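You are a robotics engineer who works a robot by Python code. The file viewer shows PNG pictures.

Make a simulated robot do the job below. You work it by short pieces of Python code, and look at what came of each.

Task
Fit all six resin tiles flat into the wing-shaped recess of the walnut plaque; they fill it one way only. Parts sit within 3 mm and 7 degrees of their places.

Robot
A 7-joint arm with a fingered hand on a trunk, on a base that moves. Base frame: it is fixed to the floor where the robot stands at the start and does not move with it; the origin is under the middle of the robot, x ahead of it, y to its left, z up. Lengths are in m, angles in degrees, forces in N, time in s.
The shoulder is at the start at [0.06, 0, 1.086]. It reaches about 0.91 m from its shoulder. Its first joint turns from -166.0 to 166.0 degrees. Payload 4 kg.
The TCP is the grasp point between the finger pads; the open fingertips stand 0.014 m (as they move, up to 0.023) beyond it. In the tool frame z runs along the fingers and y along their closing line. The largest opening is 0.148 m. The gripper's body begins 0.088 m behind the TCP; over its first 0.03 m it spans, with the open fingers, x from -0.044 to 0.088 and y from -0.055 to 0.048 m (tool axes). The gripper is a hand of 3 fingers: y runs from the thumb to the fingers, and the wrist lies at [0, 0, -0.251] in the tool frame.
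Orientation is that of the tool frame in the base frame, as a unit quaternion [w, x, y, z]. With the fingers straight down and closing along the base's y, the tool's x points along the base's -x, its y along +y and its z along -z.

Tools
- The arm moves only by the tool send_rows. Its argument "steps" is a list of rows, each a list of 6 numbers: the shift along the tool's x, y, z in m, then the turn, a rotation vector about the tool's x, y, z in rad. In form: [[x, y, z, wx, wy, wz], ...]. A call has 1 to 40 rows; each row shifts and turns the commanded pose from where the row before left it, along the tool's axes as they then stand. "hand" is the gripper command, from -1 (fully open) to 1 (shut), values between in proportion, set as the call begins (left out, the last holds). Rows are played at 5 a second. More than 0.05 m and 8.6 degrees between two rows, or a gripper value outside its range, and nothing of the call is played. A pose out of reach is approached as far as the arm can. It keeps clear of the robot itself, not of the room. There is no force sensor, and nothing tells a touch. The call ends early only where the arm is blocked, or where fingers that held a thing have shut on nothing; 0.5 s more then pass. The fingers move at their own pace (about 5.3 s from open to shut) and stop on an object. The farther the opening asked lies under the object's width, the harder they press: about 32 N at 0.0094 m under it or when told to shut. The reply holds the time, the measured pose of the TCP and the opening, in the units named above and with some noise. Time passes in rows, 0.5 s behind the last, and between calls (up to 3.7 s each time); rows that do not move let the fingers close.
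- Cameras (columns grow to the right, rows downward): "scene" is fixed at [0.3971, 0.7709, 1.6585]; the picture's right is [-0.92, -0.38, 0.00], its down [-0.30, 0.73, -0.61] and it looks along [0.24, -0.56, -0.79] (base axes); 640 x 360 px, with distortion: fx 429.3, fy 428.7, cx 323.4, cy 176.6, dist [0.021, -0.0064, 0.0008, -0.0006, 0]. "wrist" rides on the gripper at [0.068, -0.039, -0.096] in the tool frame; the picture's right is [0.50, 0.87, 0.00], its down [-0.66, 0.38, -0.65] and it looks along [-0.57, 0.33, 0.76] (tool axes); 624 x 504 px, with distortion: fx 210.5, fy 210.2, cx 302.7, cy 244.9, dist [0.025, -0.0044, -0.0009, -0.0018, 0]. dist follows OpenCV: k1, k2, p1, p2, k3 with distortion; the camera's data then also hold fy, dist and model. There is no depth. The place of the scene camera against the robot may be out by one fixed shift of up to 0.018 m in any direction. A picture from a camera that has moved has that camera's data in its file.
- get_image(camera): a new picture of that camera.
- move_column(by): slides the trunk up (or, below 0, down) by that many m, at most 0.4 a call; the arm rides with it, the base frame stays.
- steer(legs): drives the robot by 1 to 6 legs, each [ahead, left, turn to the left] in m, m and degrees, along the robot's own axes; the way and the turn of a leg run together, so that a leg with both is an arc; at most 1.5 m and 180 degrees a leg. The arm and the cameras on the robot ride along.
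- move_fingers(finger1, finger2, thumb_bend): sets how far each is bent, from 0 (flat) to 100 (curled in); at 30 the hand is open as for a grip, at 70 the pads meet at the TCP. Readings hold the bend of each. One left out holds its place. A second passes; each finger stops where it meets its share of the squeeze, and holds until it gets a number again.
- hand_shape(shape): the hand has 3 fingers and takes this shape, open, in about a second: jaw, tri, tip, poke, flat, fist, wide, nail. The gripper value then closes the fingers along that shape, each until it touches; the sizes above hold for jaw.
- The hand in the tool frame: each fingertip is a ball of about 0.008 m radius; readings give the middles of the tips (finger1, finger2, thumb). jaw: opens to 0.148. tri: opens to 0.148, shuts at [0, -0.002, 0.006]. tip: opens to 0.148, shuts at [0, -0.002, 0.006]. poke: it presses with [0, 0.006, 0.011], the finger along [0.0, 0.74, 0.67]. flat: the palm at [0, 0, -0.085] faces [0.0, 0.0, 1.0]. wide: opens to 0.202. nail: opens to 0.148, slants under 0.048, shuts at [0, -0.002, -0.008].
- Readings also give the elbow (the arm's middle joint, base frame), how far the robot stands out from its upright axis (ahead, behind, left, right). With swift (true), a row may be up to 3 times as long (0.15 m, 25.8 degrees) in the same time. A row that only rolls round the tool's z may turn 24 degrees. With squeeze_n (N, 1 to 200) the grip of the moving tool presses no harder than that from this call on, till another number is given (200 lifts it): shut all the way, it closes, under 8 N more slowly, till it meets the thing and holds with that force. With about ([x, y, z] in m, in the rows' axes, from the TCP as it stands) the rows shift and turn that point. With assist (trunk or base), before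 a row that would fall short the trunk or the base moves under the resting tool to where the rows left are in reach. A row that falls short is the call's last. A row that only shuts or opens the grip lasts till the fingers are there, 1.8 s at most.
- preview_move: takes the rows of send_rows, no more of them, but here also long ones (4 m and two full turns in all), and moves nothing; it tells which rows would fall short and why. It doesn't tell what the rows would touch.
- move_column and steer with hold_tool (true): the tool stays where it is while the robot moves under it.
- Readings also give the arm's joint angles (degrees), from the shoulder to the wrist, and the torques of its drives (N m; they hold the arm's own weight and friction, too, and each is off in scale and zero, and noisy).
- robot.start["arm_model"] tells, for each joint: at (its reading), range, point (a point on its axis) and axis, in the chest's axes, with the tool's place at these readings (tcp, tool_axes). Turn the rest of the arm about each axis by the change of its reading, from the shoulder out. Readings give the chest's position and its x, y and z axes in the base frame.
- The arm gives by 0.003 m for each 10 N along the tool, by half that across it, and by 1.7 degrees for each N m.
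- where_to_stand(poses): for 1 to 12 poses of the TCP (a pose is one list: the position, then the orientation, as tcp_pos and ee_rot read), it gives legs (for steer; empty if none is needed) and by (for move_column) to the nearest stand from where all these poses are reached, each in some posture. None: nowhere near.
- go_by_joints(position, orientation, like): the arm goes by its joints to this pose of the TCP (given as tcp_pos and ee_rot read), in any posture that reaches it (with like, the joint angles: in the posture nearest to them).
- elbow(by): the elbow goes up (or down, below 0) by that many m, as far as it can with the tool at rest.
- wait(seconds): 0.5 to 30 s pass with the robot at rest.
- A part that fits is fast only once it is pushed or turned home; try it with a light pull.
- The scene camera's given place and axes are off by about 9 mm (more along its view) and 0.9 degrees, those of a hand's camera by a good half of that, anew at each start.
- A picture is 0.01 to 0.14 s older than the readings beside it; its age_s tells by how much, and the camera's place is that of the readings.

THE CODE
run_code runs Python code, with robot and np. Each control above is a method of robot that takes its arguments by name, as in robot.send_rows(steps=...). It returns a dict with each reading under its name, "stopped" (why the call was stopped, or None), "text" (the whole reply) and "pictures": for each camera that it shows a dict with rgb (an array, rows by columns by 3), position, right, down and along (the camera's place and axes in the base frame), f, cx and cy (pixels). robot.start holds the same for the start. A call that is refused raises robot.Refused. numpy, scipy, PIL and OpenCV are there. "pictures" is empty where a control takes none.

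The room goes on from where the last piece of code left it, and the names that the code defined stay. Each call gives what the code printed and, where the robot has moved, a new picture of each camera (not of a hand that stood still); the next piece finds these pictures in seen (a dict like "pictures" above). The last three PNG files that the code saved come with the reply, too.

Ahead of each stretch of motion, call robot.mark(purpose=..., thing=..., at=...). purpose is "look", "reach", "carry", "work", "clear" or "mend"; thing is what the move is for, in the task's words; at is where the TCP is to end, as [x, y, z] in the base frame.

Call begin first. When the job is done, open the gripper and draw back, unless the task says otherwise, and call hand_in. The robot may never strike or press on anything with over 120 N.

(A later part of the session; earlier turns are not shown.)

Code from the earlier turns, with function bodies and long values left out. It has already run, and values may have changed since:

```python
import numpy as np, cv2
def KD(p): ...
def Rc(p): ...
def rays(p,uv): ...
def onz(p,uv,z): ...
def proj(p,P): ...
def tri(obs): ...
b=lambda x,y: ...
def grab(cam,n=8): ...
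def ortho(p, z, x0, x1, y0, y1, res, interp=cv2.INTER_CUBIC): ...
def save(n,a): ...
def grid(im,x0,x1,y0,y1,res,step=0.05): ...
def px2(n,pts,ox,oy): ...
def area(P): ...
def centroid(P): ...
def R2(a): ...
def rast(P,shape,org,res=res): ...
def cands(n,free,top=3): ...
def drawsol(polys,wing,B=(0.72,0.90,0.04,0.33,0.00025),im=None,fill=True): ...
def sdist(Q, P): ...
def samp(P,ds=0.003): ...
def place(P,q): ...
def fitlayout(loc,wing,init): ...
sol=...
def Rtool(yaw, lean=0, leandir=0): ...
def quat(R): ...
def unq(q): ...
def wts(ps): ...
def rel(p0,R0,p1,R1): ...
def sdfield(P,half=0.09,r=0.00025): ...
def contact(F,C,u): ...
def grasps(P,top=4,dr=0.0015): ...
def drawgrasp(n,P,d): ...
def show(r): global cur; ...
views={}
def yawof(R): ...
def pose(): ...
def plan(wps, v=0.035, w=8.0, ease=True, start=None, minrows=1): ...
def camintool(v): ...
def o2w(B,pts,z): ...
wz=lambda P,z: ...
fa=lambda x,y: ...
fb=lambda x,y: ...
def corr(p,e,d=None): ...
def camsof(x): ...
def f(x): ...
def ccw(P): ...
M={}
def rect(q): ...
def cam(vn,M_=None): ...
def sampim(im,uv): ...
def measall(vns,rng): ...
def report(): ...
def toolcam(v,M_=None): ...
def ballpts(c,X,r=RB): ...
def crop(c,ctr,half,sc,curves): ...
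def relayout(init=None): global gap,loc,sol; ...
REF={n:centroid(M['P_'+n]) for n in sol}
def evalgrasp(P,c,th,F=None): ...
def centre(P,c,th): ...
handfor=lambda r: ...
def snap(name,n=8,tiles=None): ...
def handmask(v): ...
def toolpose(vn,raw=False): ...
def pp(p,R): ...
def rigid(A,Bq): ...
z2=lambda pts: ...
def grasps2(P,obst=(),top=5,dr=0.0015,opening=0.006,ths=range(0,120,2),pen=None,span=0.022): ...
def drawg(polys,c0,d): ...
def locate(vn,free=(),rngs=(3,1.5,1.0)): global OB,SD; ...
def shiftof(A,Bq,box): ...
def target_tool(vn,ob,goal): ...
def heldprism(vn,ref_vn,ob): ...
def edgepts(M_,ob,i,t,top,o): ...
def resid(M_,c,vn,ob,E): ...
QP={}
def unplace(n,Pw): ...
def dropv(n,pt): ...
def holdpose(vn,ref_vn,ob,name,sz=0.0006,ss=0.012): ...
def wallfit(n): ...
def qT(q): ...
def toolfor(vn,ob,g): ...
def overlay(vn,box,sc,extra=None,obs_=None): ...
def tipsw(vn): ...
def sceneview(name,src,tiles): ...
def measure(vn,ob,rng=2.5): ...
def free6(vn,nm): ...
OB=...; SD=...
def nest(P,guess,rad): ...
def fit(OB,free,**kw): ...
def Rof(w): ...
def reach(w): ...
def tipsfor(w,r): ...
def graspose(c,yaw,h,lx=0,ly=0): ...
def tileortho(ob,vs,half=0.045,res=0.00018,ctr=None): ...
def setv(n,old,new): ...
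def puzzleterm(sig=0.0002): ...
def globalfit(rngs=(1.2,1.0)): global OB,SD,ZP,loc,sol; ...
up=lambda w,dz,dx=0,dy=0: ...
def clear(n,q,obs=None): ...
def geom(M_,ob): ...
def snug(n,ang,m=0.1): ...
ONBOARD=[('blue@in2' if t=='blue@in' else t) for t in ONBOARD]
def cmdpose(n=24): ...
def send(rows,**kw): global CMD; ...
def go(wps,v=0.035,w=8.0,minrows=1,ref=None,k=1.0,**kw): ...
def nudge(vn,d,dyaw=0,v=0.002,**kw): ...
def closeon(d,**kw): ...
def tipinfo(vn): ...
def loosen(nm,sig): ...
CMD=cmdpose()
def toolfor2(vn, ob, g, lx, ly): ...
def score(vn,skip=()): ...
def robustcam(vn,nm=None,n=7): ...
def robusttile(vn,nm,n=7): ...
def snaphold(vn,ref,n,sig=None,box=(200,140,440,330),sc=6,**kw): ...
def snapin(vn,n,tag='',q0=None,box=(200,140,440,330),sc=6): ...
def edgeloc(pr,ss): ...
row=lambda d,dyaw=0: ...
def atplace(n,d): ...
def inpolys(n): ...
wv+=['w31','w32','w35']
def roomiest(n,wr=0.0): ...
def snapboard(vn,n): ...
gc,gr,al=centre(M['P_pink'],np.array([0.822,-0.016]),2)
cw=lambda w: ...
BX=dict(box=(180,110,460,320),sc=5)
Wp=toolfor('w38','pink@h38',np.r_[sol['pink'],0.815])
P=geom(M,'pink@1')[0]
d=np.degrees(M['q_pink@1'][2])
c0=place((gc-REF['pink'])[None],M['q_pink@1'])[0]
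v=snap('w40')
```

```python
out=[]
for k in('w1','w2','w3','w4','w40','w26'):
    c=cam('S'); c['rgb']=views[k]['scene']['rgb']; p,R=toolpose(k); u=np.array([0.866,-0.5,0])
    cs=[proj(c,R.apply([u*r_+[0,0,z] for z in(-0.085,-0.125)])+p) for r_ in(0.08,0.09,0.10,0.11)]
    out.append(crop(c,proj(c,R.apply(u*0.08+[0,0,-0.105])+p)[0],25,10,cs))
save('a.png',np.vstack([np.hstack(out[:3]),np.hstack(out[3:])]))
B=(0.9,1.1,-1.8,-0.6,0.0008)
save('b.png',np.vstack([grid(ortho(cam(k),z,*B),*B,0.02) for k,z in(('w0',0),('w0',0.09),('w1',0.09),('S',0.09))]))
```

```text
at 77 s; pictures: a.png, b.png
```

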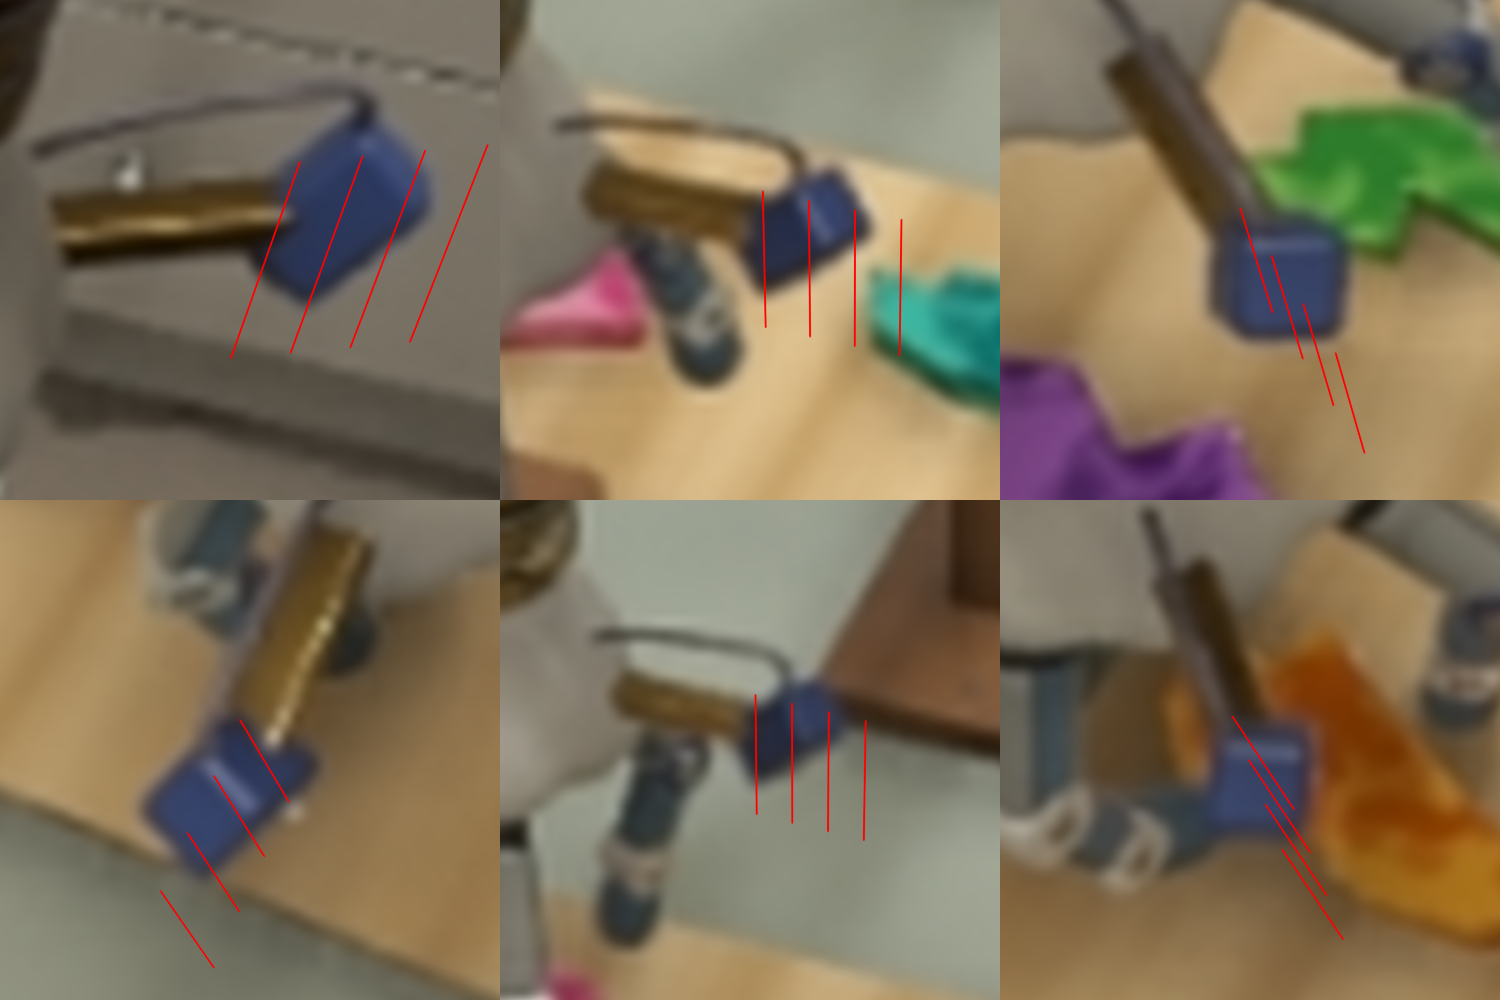

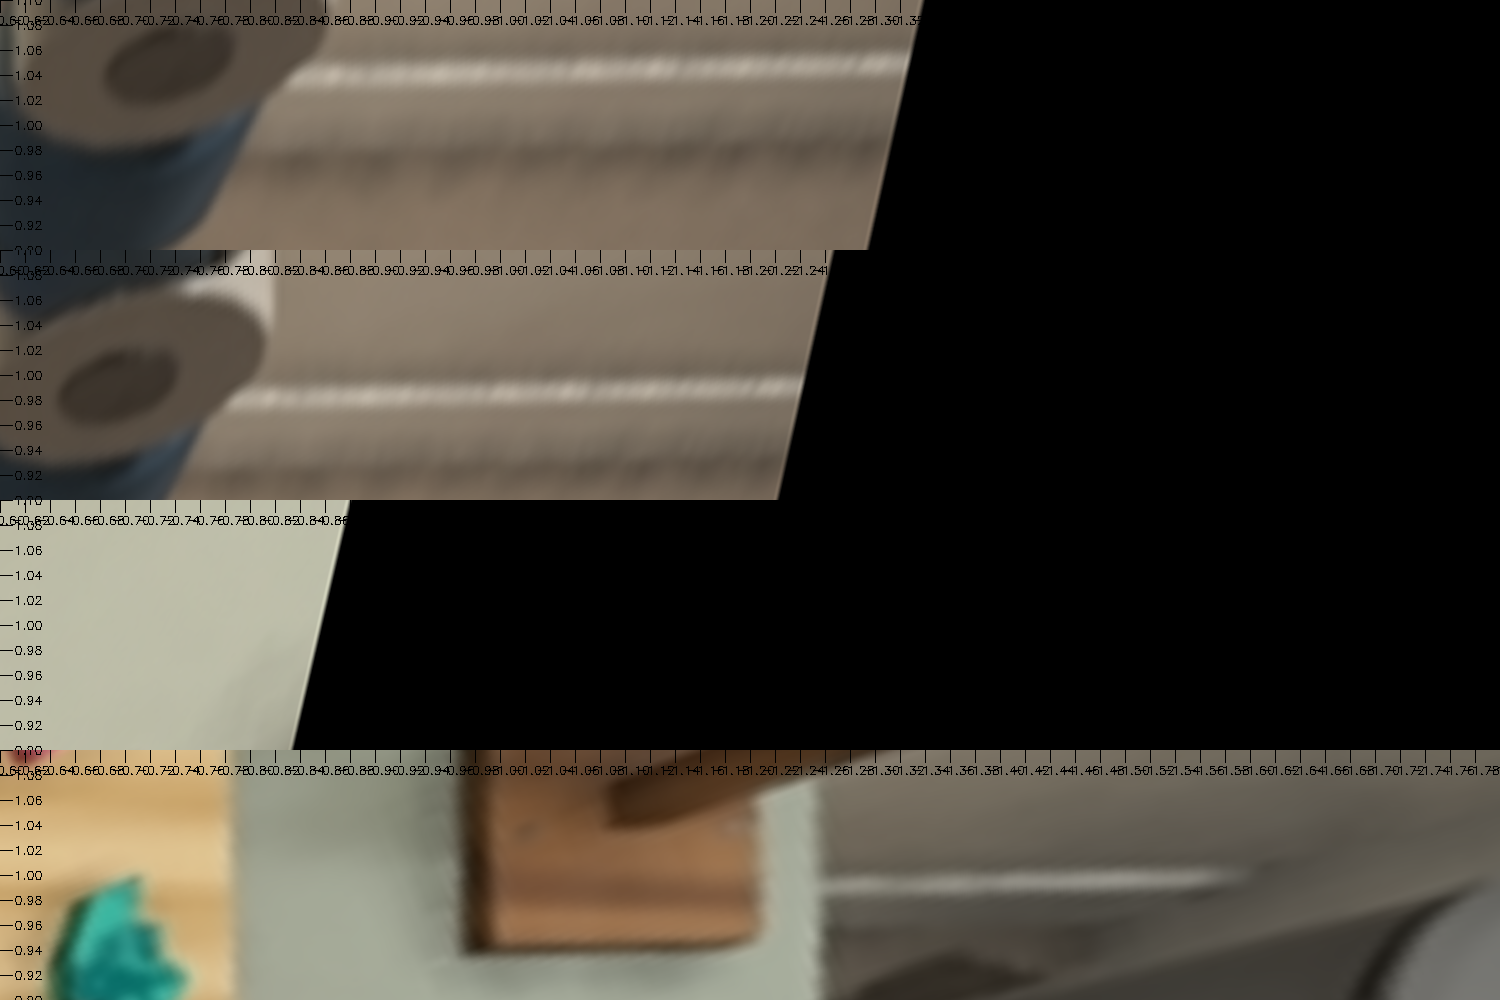

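```python
P=geom(M,'pink@1')[0]; gc,gr,al=centre(P,np.array([0.82,-0.018]),1.5); print(gc,gr,al); Wg=graspose(gc,-28.5,0.0026)
OFF=np.array([0.0019,-0.0004,0.0005])
go([cw(up(Wg,0.013)),cw(Wg)],v=0.005)
send([[0]*6]*2,hand=1,squeeze_n=7)
v=snap('w41'); v['mask']=handmask(v); ONBOARD.remove('pink@1'); v['tiles']=ONBOARD+['pink@h41']
q0=np.r_[M['q_pink@1'],0.7904,0,0]; M['q_pink@h41']=q0.copy(); QP['q_pink@h41']=(lambda q0=q0:(M['q_pink@h41']-q0)/[.003,.003,.1,.0006,.012,.012],['q_pink@h41'],lambda q0=q0:q0.copy())
robustcam('w41','pink@h41',4); robusttile('w41','pink@h41'); locate('w41',['q_pink@h41']); tipinfo('w41'); save('a.png',overlay('w41',(180,110,460,320),5,obs_=OB))
```

```text
[ 0.8189 -0.0181] [0.0407 0.0407 0.0407] [-17.7999   0.7921   9.5019]
6 rows; cmd (array([ 0.817 , -0.0177,  0.8071]), -28.5, array([0., 0.]))
{'stopped': None, 'clock': 78.8, 'tcp_pos': [0.8177, -0.0179, 0.808], 'ee_rot': [-0.002, 0.246, 0.969, 0.001], 'width': 0.0755, 'bend': [50.0, 50.0, 50.0], 'fingertips': [[0.0386, 0.0226, 0.0063], [-0.04, 0.0234, 0.0057], [-0.0006, -0.046, 0.0053]], 'joint angles': [13.4, 69.1, -8.2, 48.1, 8.7, 63.5, -82.8], 'joint torques': [-0.77, -30.02, -1.46, -4.31, -0.02, -0.06, 0.0], 'elbow': [0.5314, 0.0865, 1.1732], 'robot x, y, heading': [0.1571, 0.1724, -1.1], 'chest position': [0.1553, 0.1722, 1.085]}
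2 rows; cmd (array([ 0.817 , -0.0177,  0.8071]), -28.5, array([0., 0.]))
{'stopped': None, 'clock': 80.1, 'tcp_pos': [0.8177, -0.0179, 0.8078], 'ee_rot': [-0.002, 0.246, 0.969, 0.0], 'width': 0.06, 'bend': [54.0, 53.0, 54.0], 'fingertips': [[0.0334, 0.0185, 0.0062], [-0.0339, 0.0182, 0.005], [-0.0004, -0.037, 0.0059]], 'joint angles': [13.4, 69.1, -8.2, 48.1, 8.7, 63.5, -82.8], 'joint torques': [-0.63, -29.22, -1.55, -4.33, -0.06, -0.04, 0.05], 'elbow': [0.5314, 0.0865, 1.1732], 'robot x, y, heading': [0.1571, 0.1724, -1.1], 'chest position': [0.1552, 0.1722, 1.0849]}
168 135 159 168 
w41 tool (array([ 0.8184, -0.0189,  0.8078]), -28.37, array([0.16, 0.24])) raw (array([ 0.818 , -0.0184,  0.8084]), -28.32, array([0.15, 0.23])) sd [0.0001 0.0001 0.0001 0.0004 0.0004 0.0004]
q_pink@h41 [ 0.821  -0.0066  0.1621  0.7908 -0.005  -0.0105] [0.0001 0.0001 0.0018 0.0001 0.0044 0.0034]
{'board': (50, 0.08), 'plaq': (36, 0.03), 'wing': (80, 0.1), 'teal': (5, 0.45), 'orange@in2': (77, 0.09), 'pink@h41': (136, 0.09)}
[[ 0.7978  0.0133  0.8018]
 [ 0.8569 -0.019   0.8027]
 [ 0.8012 -0.0516  0.8019]] [0.0056 0.0065 0.0058]
at 80 s; pictures: scene, wrist, a.png
```

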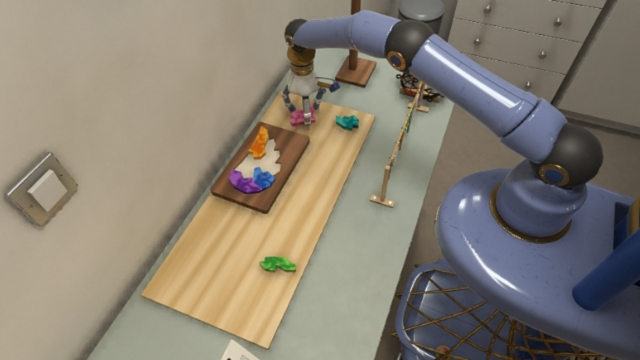

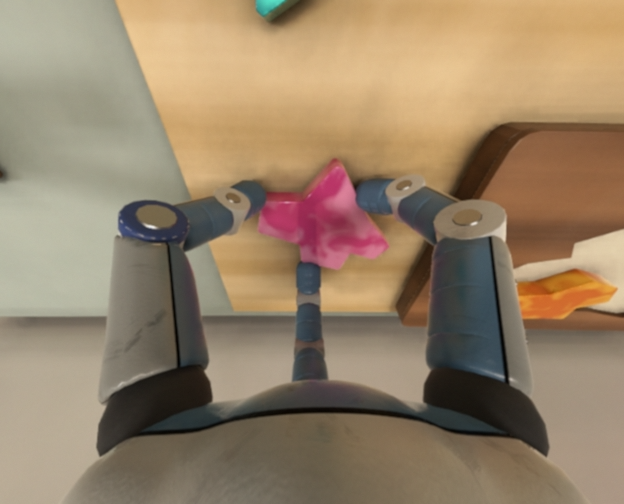

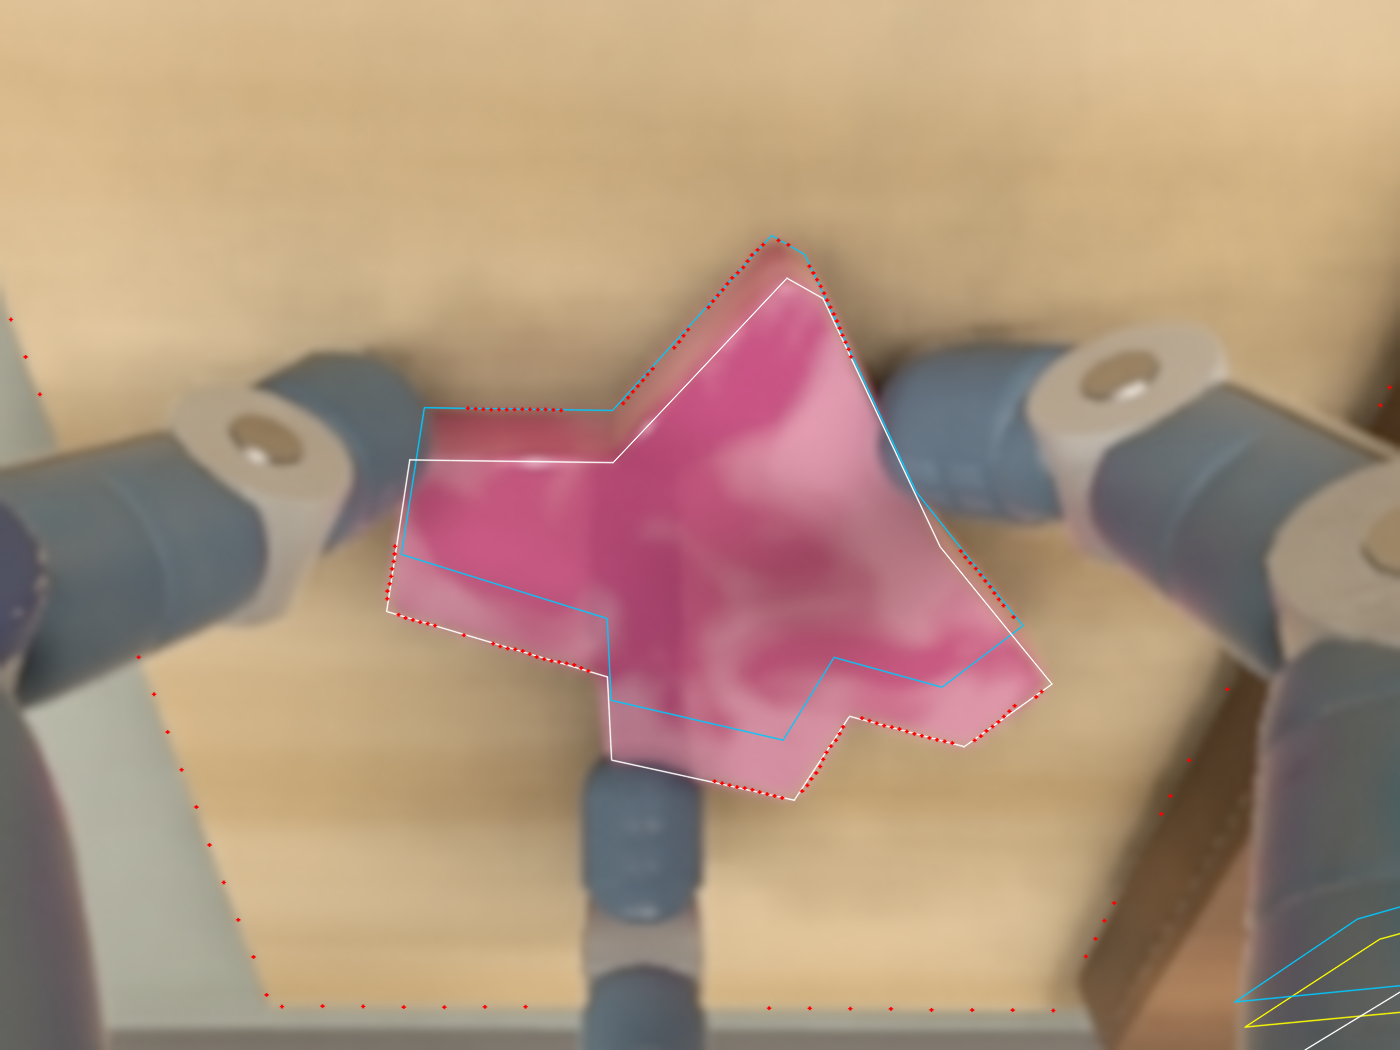

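```python
Wp=toolfor('w41','pink@h41',np.r_[sol['pink'],0.815]); print(Wp,reach(Wp))
robot.mark(purpose='carry',thing='pink resin tile',at=Wp[:3])
nudge('w41',[0,0,10],v=0.004)
v=snaphold('w42','w41','pink',**BX)
```

```text
[0.8640228453107711, 0.2348639793027505, 0.8318747519955205, -163.6501513128043, -0.5691282814683238, -0.5001148689454304] 0.6499
4 rows; cmd (array([ 0.817 , -0.0177,  0.8171]), -28.5, array([0., 0.]))
{'stopped': None, 'clock': 81.2, 'tcp_pos': [0.8174, -0.0186, 0.8157], 'ee_rot': [-0.002, 0.246, 0.969, 0.0], 'width': 0.06, 'bend': [54.0, 54.0, 54.0], 'fingertips': [[0.0334, 0.0185, 0.0062], [-0.0339, 0.0182, 0.005], [-0.0004, -0.037, 0.0059]], 'joint angles': [13.4, 68.4, -8.2, 47.9, 8.5, 64.3, -82.7], 'joint torques': [-0.87, -29.56, -1.46, -4.42, -0.05, 0.04, 0.04], 'elbow': [0.5312, 0.0867, 1.1741], 'robot x, y, heading': [0.1571, 0.1724, -1.1], 'chest position': [0.1552, 0.1722, 1.085]}
168 136 157 168 158 168 157 
w42 tool (array([ 0.819 , -0.0193,  0.8168]), -28.4, array([0.09, 0.19])) raw (array([ 0.8185, -0.0181,  0.8176]), -28.41, array([-0.03,  0.14])) sd [0.0001 0.0001 0.0001 0.0004 0.0005 0.0004]
q_pink@h42 [ 0.8216 -0.007   0.1657  0.7998  0.0008 -0.0101] [0.0001 0.0001 0.0018 0.0001 0.005  0.0036]
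{'board': (48, 0.08), 'plaq': (36, 0.02), 'wing': (85, 0.08), 'teal': (7, 0.55), 'purple@in4': (2, 0.13), 'orange@in2': (69, 0.1), 'pink@h42': (146, 0.07)}
pred [ 0.8216 -0.007   0.1614  0.7998 -0.0041 -0.0115]
[[ 0.7984  0.0129  0.8107]
 [ 0.8575 -0.0194  0.8117]
 [ 0.8018 -0.052   0.8109]] [0.0056 0.0065 0.0057]
at 81 s; pictures: scene, wrist, a.png
```

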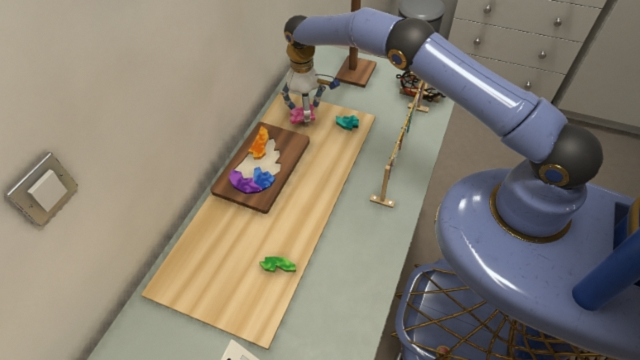

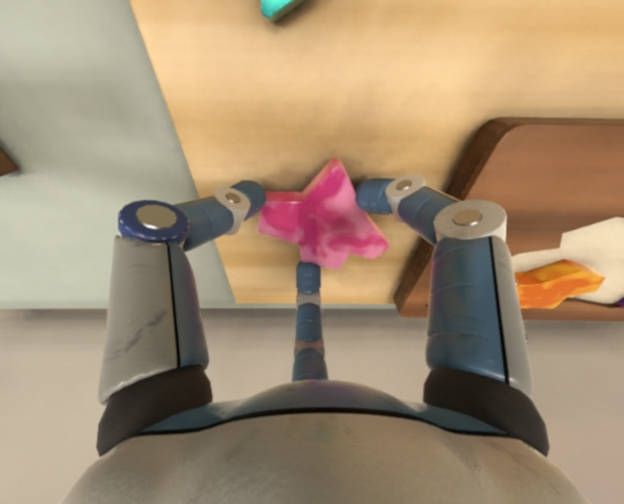

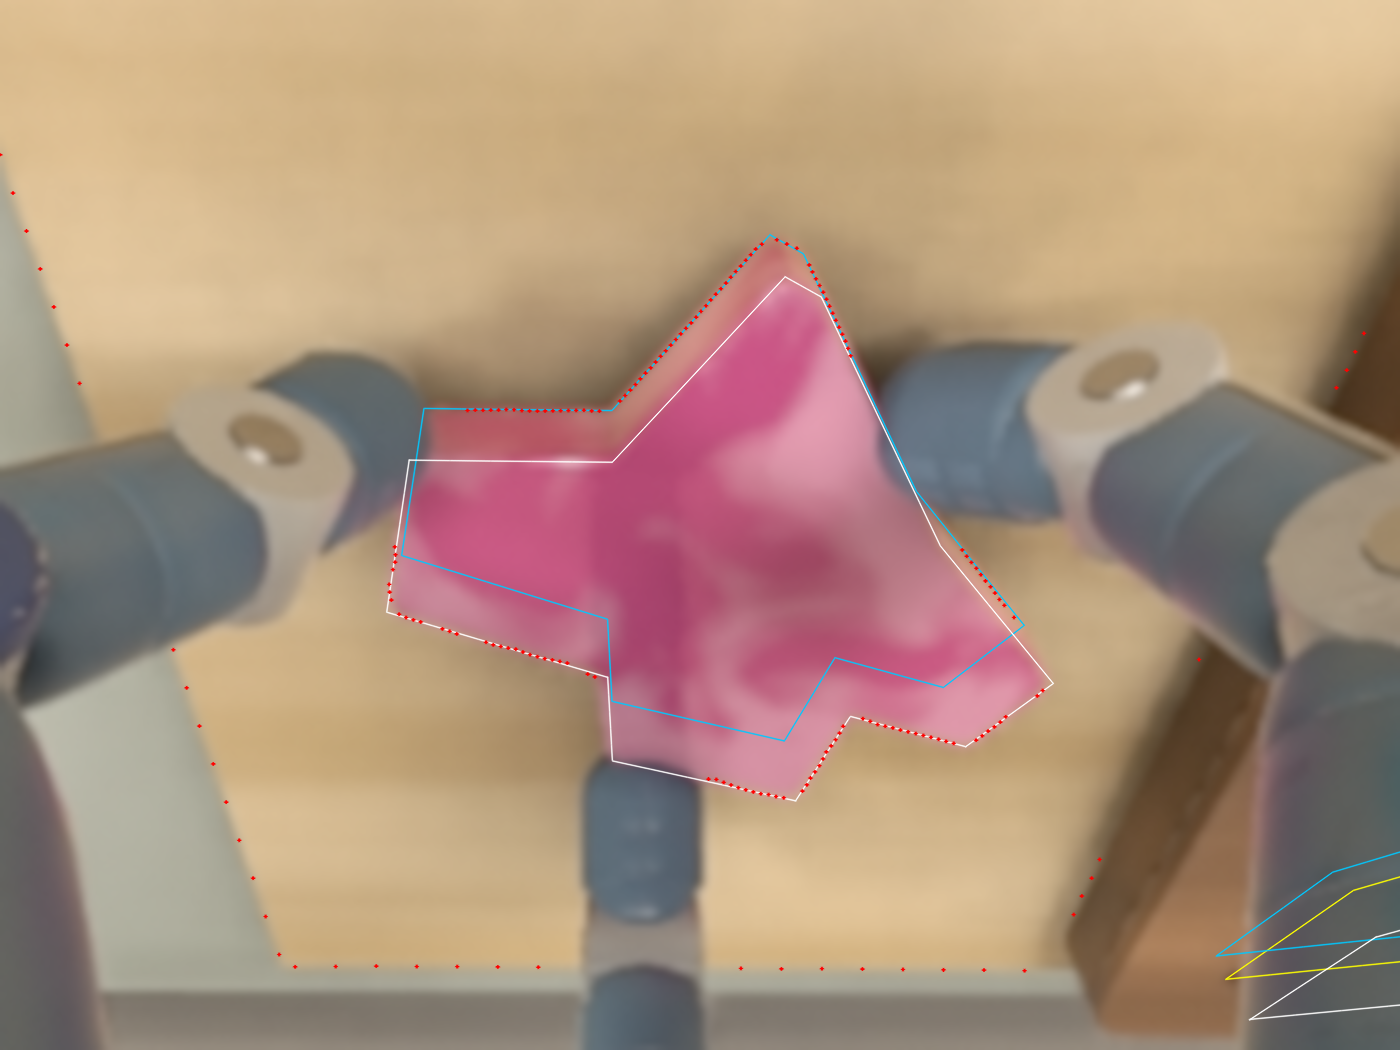

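```python
views['w37']['tiles']=[('pink' if t.startswith('pink') else t) for t in views['w37']['tiles']]; wv+=['w37','w40','w41','w42']; globalfit()
gP=roomiest('pink'); Wp=toolfor('w42','pink@h42',np.r_[gP,0.823]); print(Wp)
OFF=np.array([0.0016,0.0,0.0003]); p=CMD[0]
go([[p[0]+0.002,p[1]+0.005,0.848,-34],cw(up(Wp,0.014,-0.004,-0.02)),cw(Wp)],v=0.022)
v=snaphold('w43','w42','pink',**BX); print(gP,clear('pink',M['q_pink@h43']))
```

```text
[0.7898 0.0201 0.0045 0.0127 0.     0.0005] [-0.0029  0.0062 -0.0013  0.0061 -0.0061 -0.0003] gaps [0.7753 1.0286] {'purple': array([ 0.8515,  0.2779, -0.1543]), 'pink': array([ 0.8708,  0.2241, -2.1989]), 'orange': array([0.8752, 0.1443, 2.0688]), 'blue': array([ 0.8153,  0.2465, -2.1137]), 'green': array([0.839 , 0.1497, 1.9372]), 'teal': array([ 0.8203,  0.2012, -0.7171])}
roomiest [ 0.8703  0.2241 -2.2069] [-0.0005 -0.     -0.008 ] {'rim': 0.67, 'purple@in4': 0.67, 'blue@in2': 0.67, 'orange@in2': 0.67}
[0.8637155441568881, 0.2347122553871086, 0.840110484257666, -164.38594158700727, -0.09132486970157473, -0.47040896863095155]
22 rows; cmd (array([0.8621, 0.2347, 0.8398]), -164.39, array([-0.09, -0.47]))
{'stopped': None, 'clock': 86.3, 'tcp_pos': [0.8618, 0.2341, 0.842], 'ee_rot': [0.003, 0.991, 0.135, 0.004], 'width': 0.06, 'bend': [54.0, 53.0, 54.0], 'fingertips': [[0.0334, 0.0185, 0.0062], [-0.0332, 0.0198, 0.0051], [-0.0004, -0.037, 0.0059]], 'joint angles': [-16.1, 73.2, -31.3, 38.2, 31.0, 73.3, 70.2], 'joint torques': [-0.31, -29.59, -4.11, -4.15, 0.01, 0.01, -0.02], 'elbow': [0.539, 0.2392, 1.1538], 'robot x, y, heading': [0.1571, 0.1724, -1.1], 'chest position': [0.1552, 0.1723, 1.0853]}
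262 262 262 262 262 262 262 
w43 tool (array([0.8625, 0.2339, 0.8423]), -164.42, array([-0.26, -0.53])) raw (array([0.8622, 0.2336, 0.8415]), -164.52, array([-0.16, -0.45])) sd [0.0001 0.0001 0.0001 0.0002 0.0003 0.0003]
q_pink@h43 [ 0.8691  0.2226 -2.2001  0.8245 -0.0037 -0.0094] [0.0001 0.0001 0.0016 0.0001 0.004  0.0022]
{'board': (34, 0.06), 'plaq': (104, 0.04), 'wing': (82, 0.19), 'teal': (41, 0.1), 'purple@in4': (57, 0.17), 'blue@in2': (46, 0.25), 'orange@in2': (46, 0.11), 'pink@h43': (141, 0.06)}
pred [ 0.869   0.2232 -2.2074  0.8252  0.001  -0.0029]
[[0.8997 0.2251 0.8365]
 [0.8359 0.2059 0.8371]
 [0.8522 0.2694 0.8362]] [0.0055 0.0059 0.0063]
[ 0.8703  0.2241 -2.2069] {'rim': 1.92, 'purple@in4': 1.38, 'blue@in2': -1.25, 'orange@in2': -0.75}
at 86 s; pictures: scene, wrist, a.png
```

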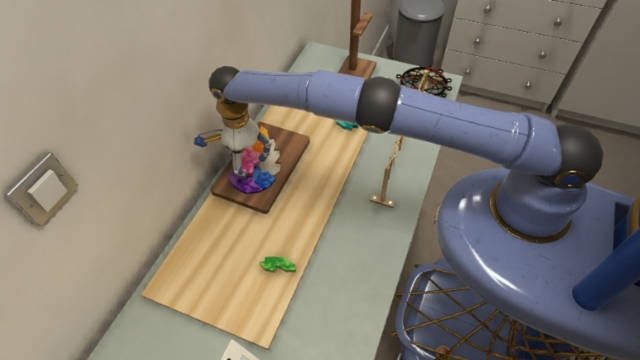

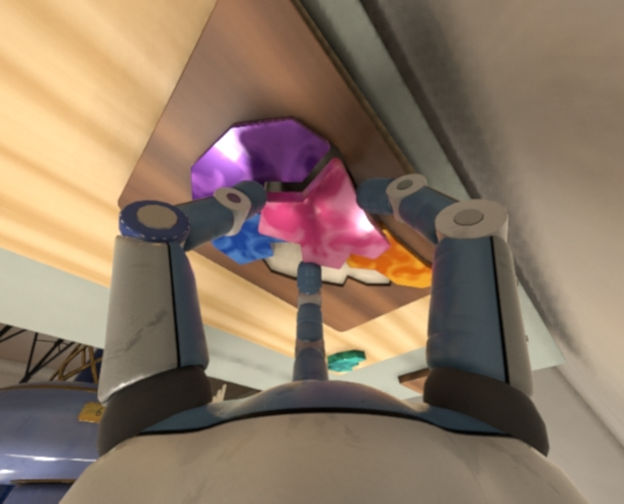

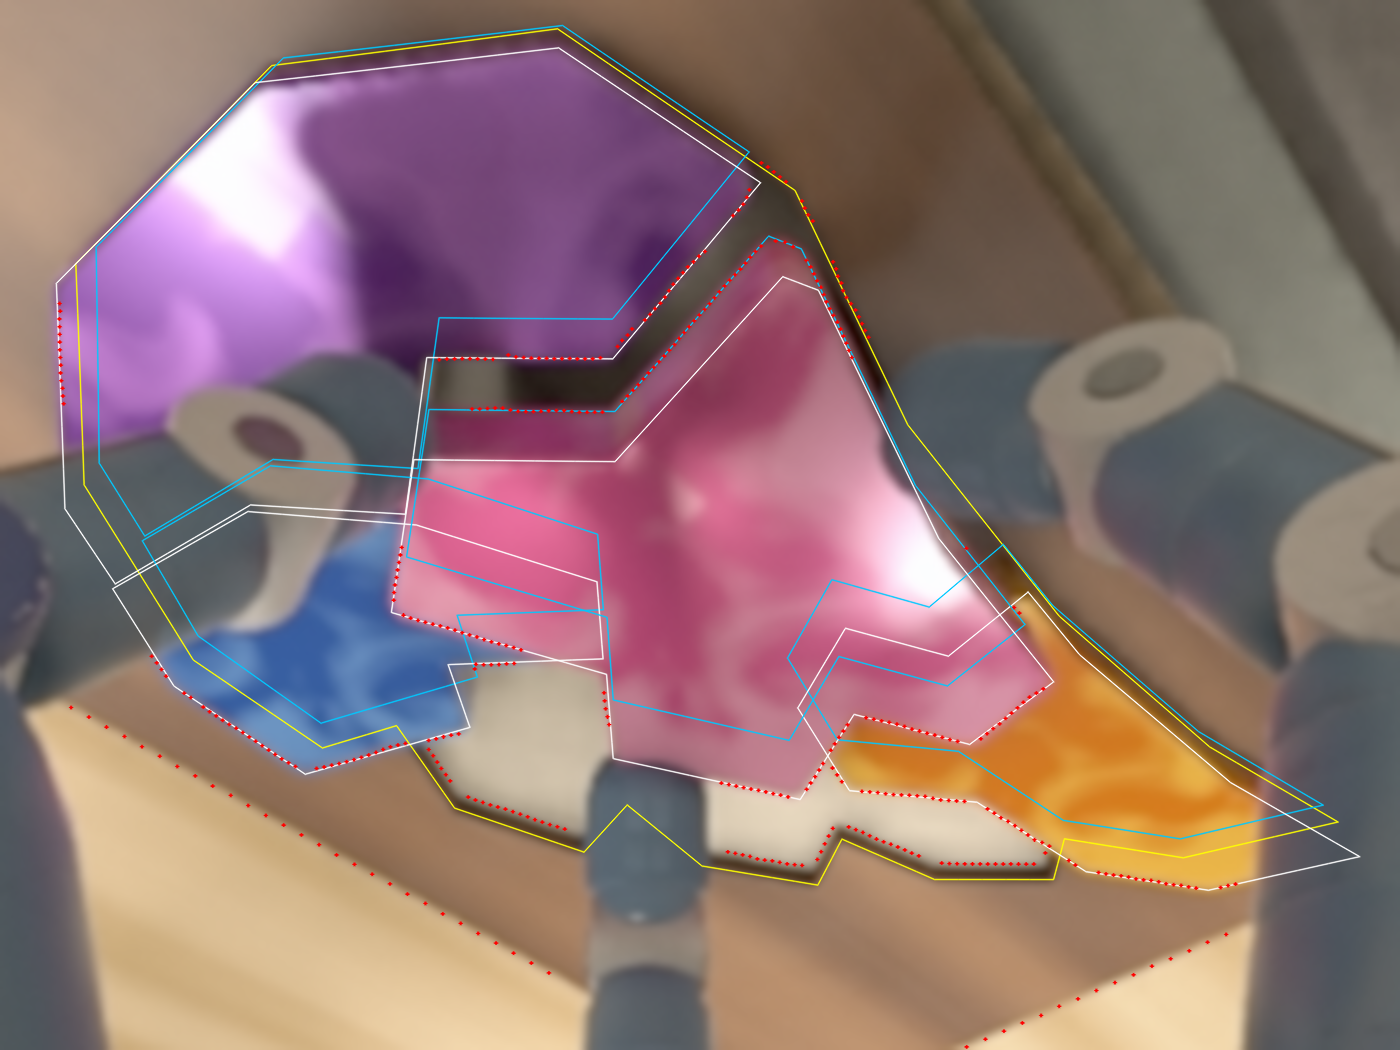

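```python
print(M['q_pink@h43'], gP, clear('pink',gP)); tipinfo('w43')
save('a.png',overlay('w43',(180,110,460,320),5))
```

```text
[ 0.8691  0.2226 -2.2001  0.8245 -0.0037 -0.0094] [ 0.8703  0.2241 -2.2069] {'rim': 0.67, 'purple@in4': 0.67, 'blue@in2': 0.67, 'orange@in2': 0.67}
[[0.8997 0.2251 0.8365]
 [0.8359 0.2059 0.8371]
 [0.8522 0.2694 0.8362]] [0.0055 0.0059 0.0063]
at 86 s; pictures: a.png
```

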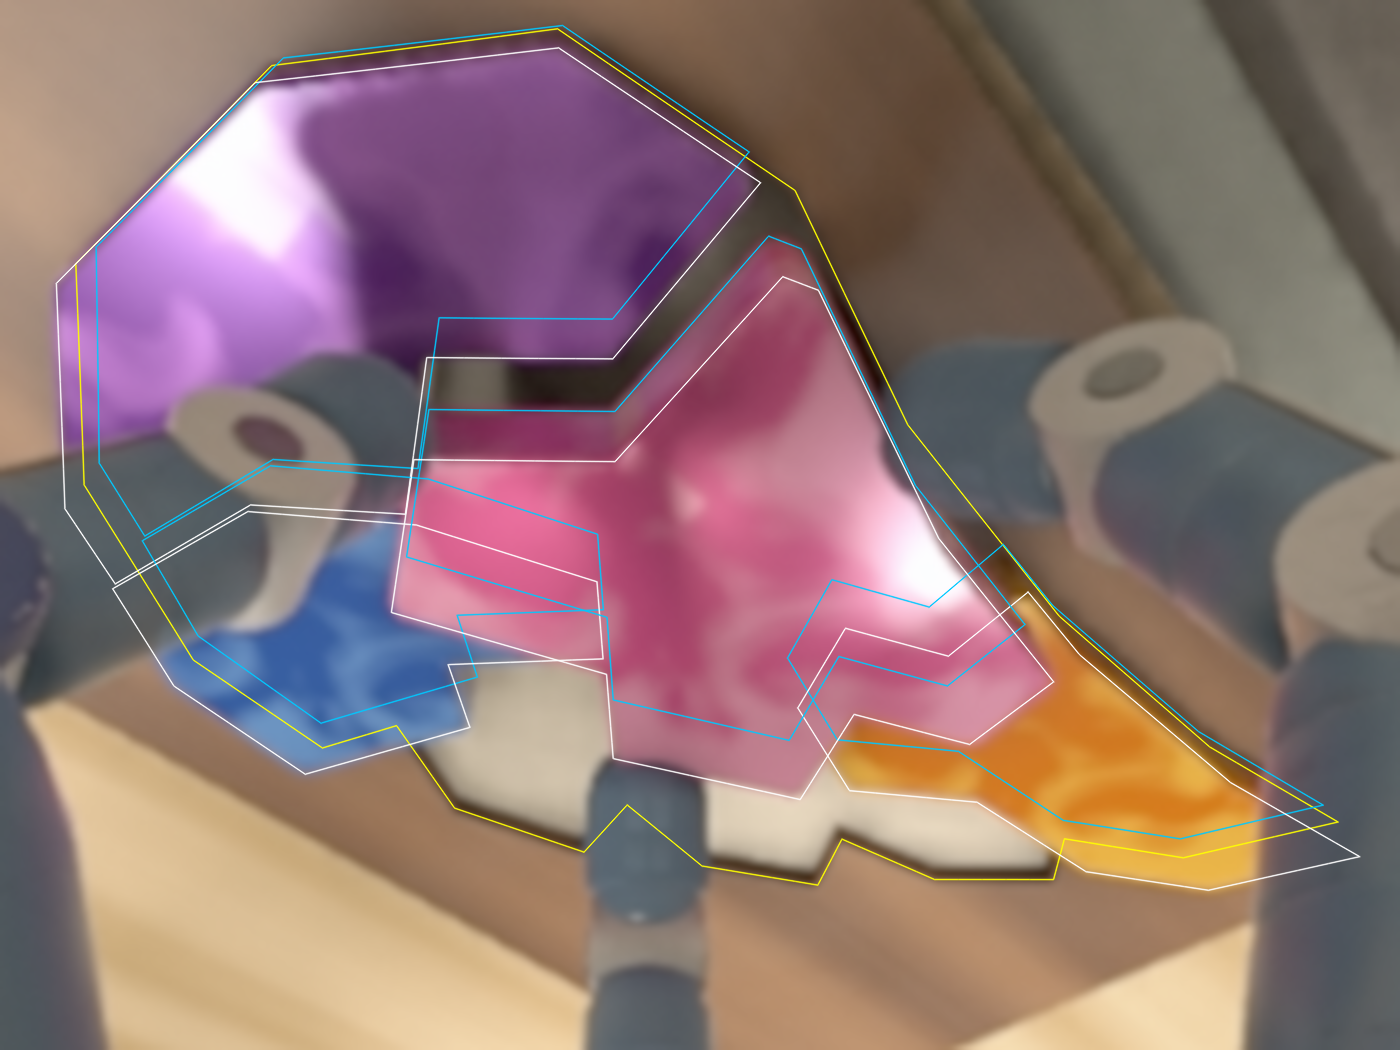

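```python
wv.append('w43'); globalfit(); gP=roomiest('pink'); print(M['q_pink@h43'], SD['q_pink@h43']); tipinfo('w43'); print(pp(*toolpose('w43')), pp(*CMD))
for t in ONBOARD[2:]: print(t,M['q_'+t],sol[t.split('@')[0]],clear(t.split('@')[0],M['q_'+t]),geom(M,t)[1:])
print(toolfor('w43','pink@h43',np.r_[gP,0.8195]))
```

```text
[0.7898 0.0201 0.0045 0.0127 0.     0.0005] [-0.003   0.0062 -0.0013  0.0061 -0.0061 -0.0002] gaps [0.7592 1.0456] {'purple': array([ 0.8516,  0.2778, -0.1561]), 'pink': array([ 0.8709,  0.2239, -2.1992]), 'orange': array([0.8752, 0.1442, 2.0688]), 'blue': array([ 0.8152,  0.2465, -2.1132]), 'green': array([0.8389, 0.1497, 1.9376]), 'teal': array([ 0.8203,  0.2012, -0.7171])}
roomiest [ 0.8704  0.2239 -2.2063] [-0.0005  0.     -0.0071] {'rim': 0.72, 'purple@in4': 0.72, 'blue@in2': 0.72, 'orange@in2': 0.72}
[ 0.8692  0.2226 -2.199   0.8245 -0.0014 -0.0099] [0.0003 0.0003 0.0019 0.0002 0.0049 0.0026]
[[0.8997 0.225  0.8365]
 [0.8359 0.2059 0.8371]
 [0.8522 0.2694 0.8361]] [0.0055 0.006  0.0063]
(array([0.8625, 0.2339, 0.8423]), -164.41, array([-0.25, -0.52])) (array([0.8621, 0.2347, 0.8398]), -164.39, array([-0.09, -0.47]))
purple@in4 [ 0.8522  0.2783 -0.1528] [ 0.8516  0.2778 -0.1561] {'rim': 0.06, 'blue@in2': 0.32, 'orange@in2': 54.84} (np.float64(0.8053855601345234), np.float64(0.8181042631410466))
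blue@in2 [ 0.8152  0.2474 -2.1312] [ 0.8152  0.2465 -2.1132] {'rim': 0.15, 'purple@in4': 0.32, 'orange@in2': 32.79} (np.float64(0.8053855601345234), np.float64(0.8181042631410466))
orange@in2 [0.8757 0.1429 2.0739] [0.8752 0.1442 2.0688] {'rim': 0.08, 'purple@in4': 54.84, 'blue@in2': 32.79} (np.float64(0.8053855601345234), np.float64(0.8181042631410466))
[0.8637333058533179, 0.2351373453779771, 0.8373668745282145, -164.8276753375865, 0.3124352541520556, -0.6012615238558138]
at 86 s; pictures: none, as the robot has not moved
```

```python
robot.mark(purpose='carry',thing='pink resin tile',at=[0.8637,0.2351,0.8338])
nudge('w43',[[1.2,1.25,-2.0],[1.2,1.25,-4.8]],-0.42,v=0.005)
snaphold('w44','w43','pink',**BX); print(gP, M['q_pink@h44'][:3]-gP, clear('pink',M['q_pink@h44'][:3]))
```

```text
3 rows; cmd (array([0.8633, 0.236 , 0.835 ]), -164.81, array([-0.09, -0.47]))
{'stopped': None, 'clock': 87.1, 'tcp_pos': [0.861, 0.2341, 0.8338], 'ee_rot': [0.003, 0.991, 0.135, 0.004], 'width': 0.06, 'bend': [54.0, 53.0, 54.0], 'fingertips': [[0.0334, 0.0185, 0.0062], [-0.0332, 0.0198, 0.0051], [-0.0004, -0.037, 0.0059]], 'joint angles': [-16.0, 74.1, -31.1, 37.6, 31.1, 73.0, 70.5], 'joint torques': [-0.92, -30.61, -3.6, -3.98, 0.03, -0.11, -0.01], 'elbow': [0.5416, 0.2439, 1.1471], 'robot x, y, heading': [0.1571, 0.1724, -1.1], 'chest position': [0.1553, 0.1722, 1.0853]}
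255 246 255 255 255 258 256 
w44 tool (array([0.8631, 0.2352, 0.8354]), -164.54, array([-0.24, -0.44])) raw (array([0.8626, 0.2353, 0.8346]), -164.56, array([-0.17, -0.38])) sd [0.0001 0.     0.0001 0.0002 0.0003 0.0003]
q_pink@h44 [ 0.8698  0.2238 -2.2018  0.8176 -0.0016 -0.0087] [0.0001 0.0001 0.002  0.0001 0.0041 0.0025]
{'board': (31, 0.05), 'plaq': (104, 0.05), 'wing': (66, 0.08), 'teal': (42, 0.12), 'purple@in4': (46, 0.37), 'blue@in2': (60, 0.27), 'orange@in2': (51, 0.11), 'pink@h44': (118, 0.09)}
pred [ 0.8698  0.2239 -2.2012  0.8176 -0.0028 -0.0097]
[[0.9003 0.2263 0.8295]
 [0.8365 0.2073 0.8302]
 [0.8529 0.2708 0.8293]] [0.0055 0.0059 0.0064]
[ 0.8704  0.2239 -2.2063] [-0.0006 -0.0001  0.0044] {'rim': 1.4, 'purple@in4': 0.56, 'blue@in2': -0.06, 'orange@in2': 0.3}
at 87 s; pictures: scene, wrist, a.png
```

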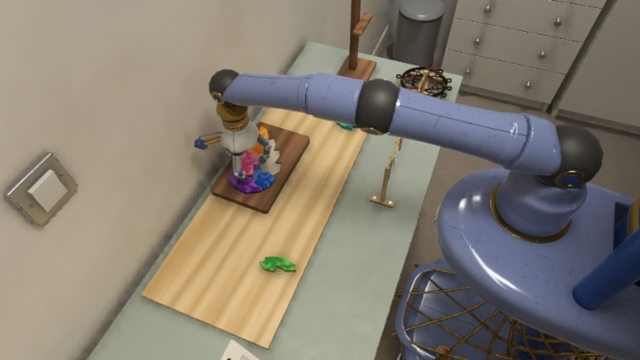

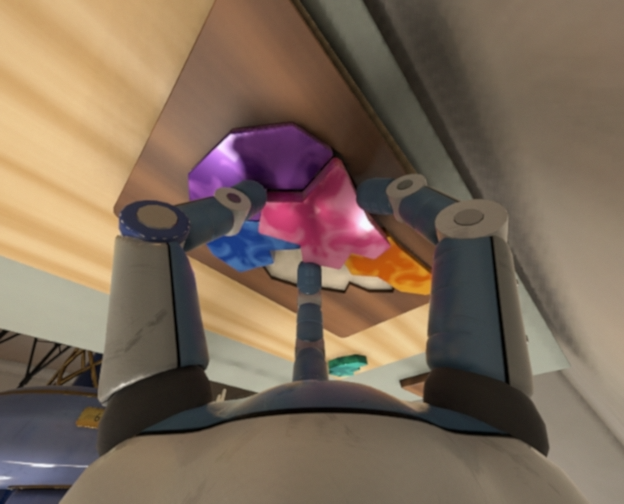

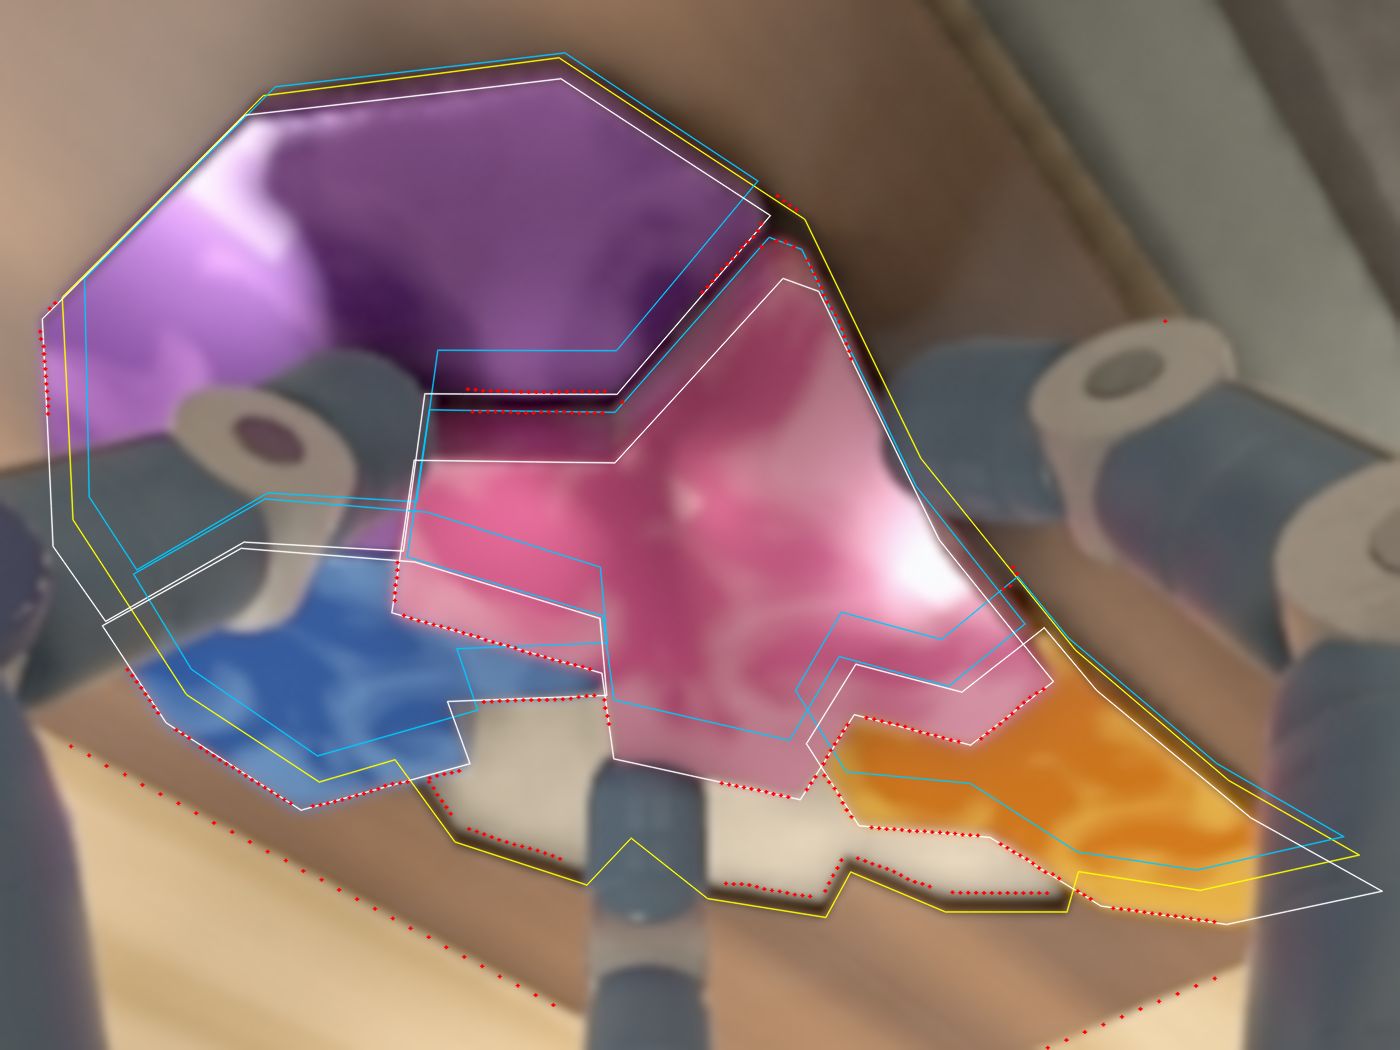

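```python
send([row([0.4,0.05,-0.2],-0.08),row([0.3,0.05,-0.4],-0.07),row([0,0,-0.5])])
snaphold('w45','w44','pink',**BX); print(gP, M['q_pink@h45'][:3]-gP, clear('pink',M['q_pink@h45'][:3]))
```

```text
3 rows; cmd (array([0.864 , 0.2361, 0.8339]), -164.96, array([-0.09, -0.47]))
{'stopped': None, 'clock': 88.0, 'tcp_pos': [0.8638, 0.2345, 0.8325], 'ee_rot': [0.002, 0.992, 0.13, 0.004], 'width': 0.0598, 'bend': [54.0, 53.0, 54.0], 'fingertips': [[0.0329, 0.0197, 0.0062], [-0.0336, 0.0191, 0.0064], [-0.0004, -0.037, 0.0059]], 'joint angles': [-15.6, 74.8, -31.1, 36.2, 31.1, 73.4, 71.2], 'joint torques': [-0.71, -30.46, -3.41, -4.16, 0.03, -0.07, 0.01], 'elbow': [0.5426, 0.2384, 1.1438], 'robot x, y, heading': [0.1571, 0.1724, -1.1], 'chest position': [0.1553, 0.1722, 1.0853]}
269 235 228 270 268 270 268 
w45 tool (array([0.865 , 0.2351, 0.8338]), -165.02, array([-0.24, -0.41])) raw (array([0.8661, 0.2353, 0.8341]), -165.01, array([-0.15, -0.32])) sd [0.0001 0.     0.0001 0.0002 0.0003 0.0003]
q_pink@h45 [ 0.871   0.2233 -2.2304  0.8158 -0.0019 -0.0046] [0.0001 0.0001 0.0024 0.0002 0.0045 0.003 ]
{'board': (31, 0.08), 'plaq': (103, 0.07), 'wing': (65, 0.07), 'teal': (43, 0.09), 'purple@in4': (40, 0.09), 'blue@in2': (60, 0.13), 'orange@in2': (49, 0.14), 'pink@h45': (105, 0.07)}
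pred [ 0.8715  0.2236 -2.2102  0.816  -0.0021 -0.0086]
[[0.9019 0.2245 0.8279]
 [0.8376 0.2079 0.8273]
 [0.8551 0.2707 0.8277]] [0.0059 0.0056 0.0065]
[ 0.8704  0.2239 -2.2063] [ 0.0007 -0.0006 -0.0241] {'rim': -0.66, 'purple@in4': 0.8, 'blue@in2': 1.42, 'orange@in2': 0.08}
at 88 s; pictures: scene, wrist, a.png
```

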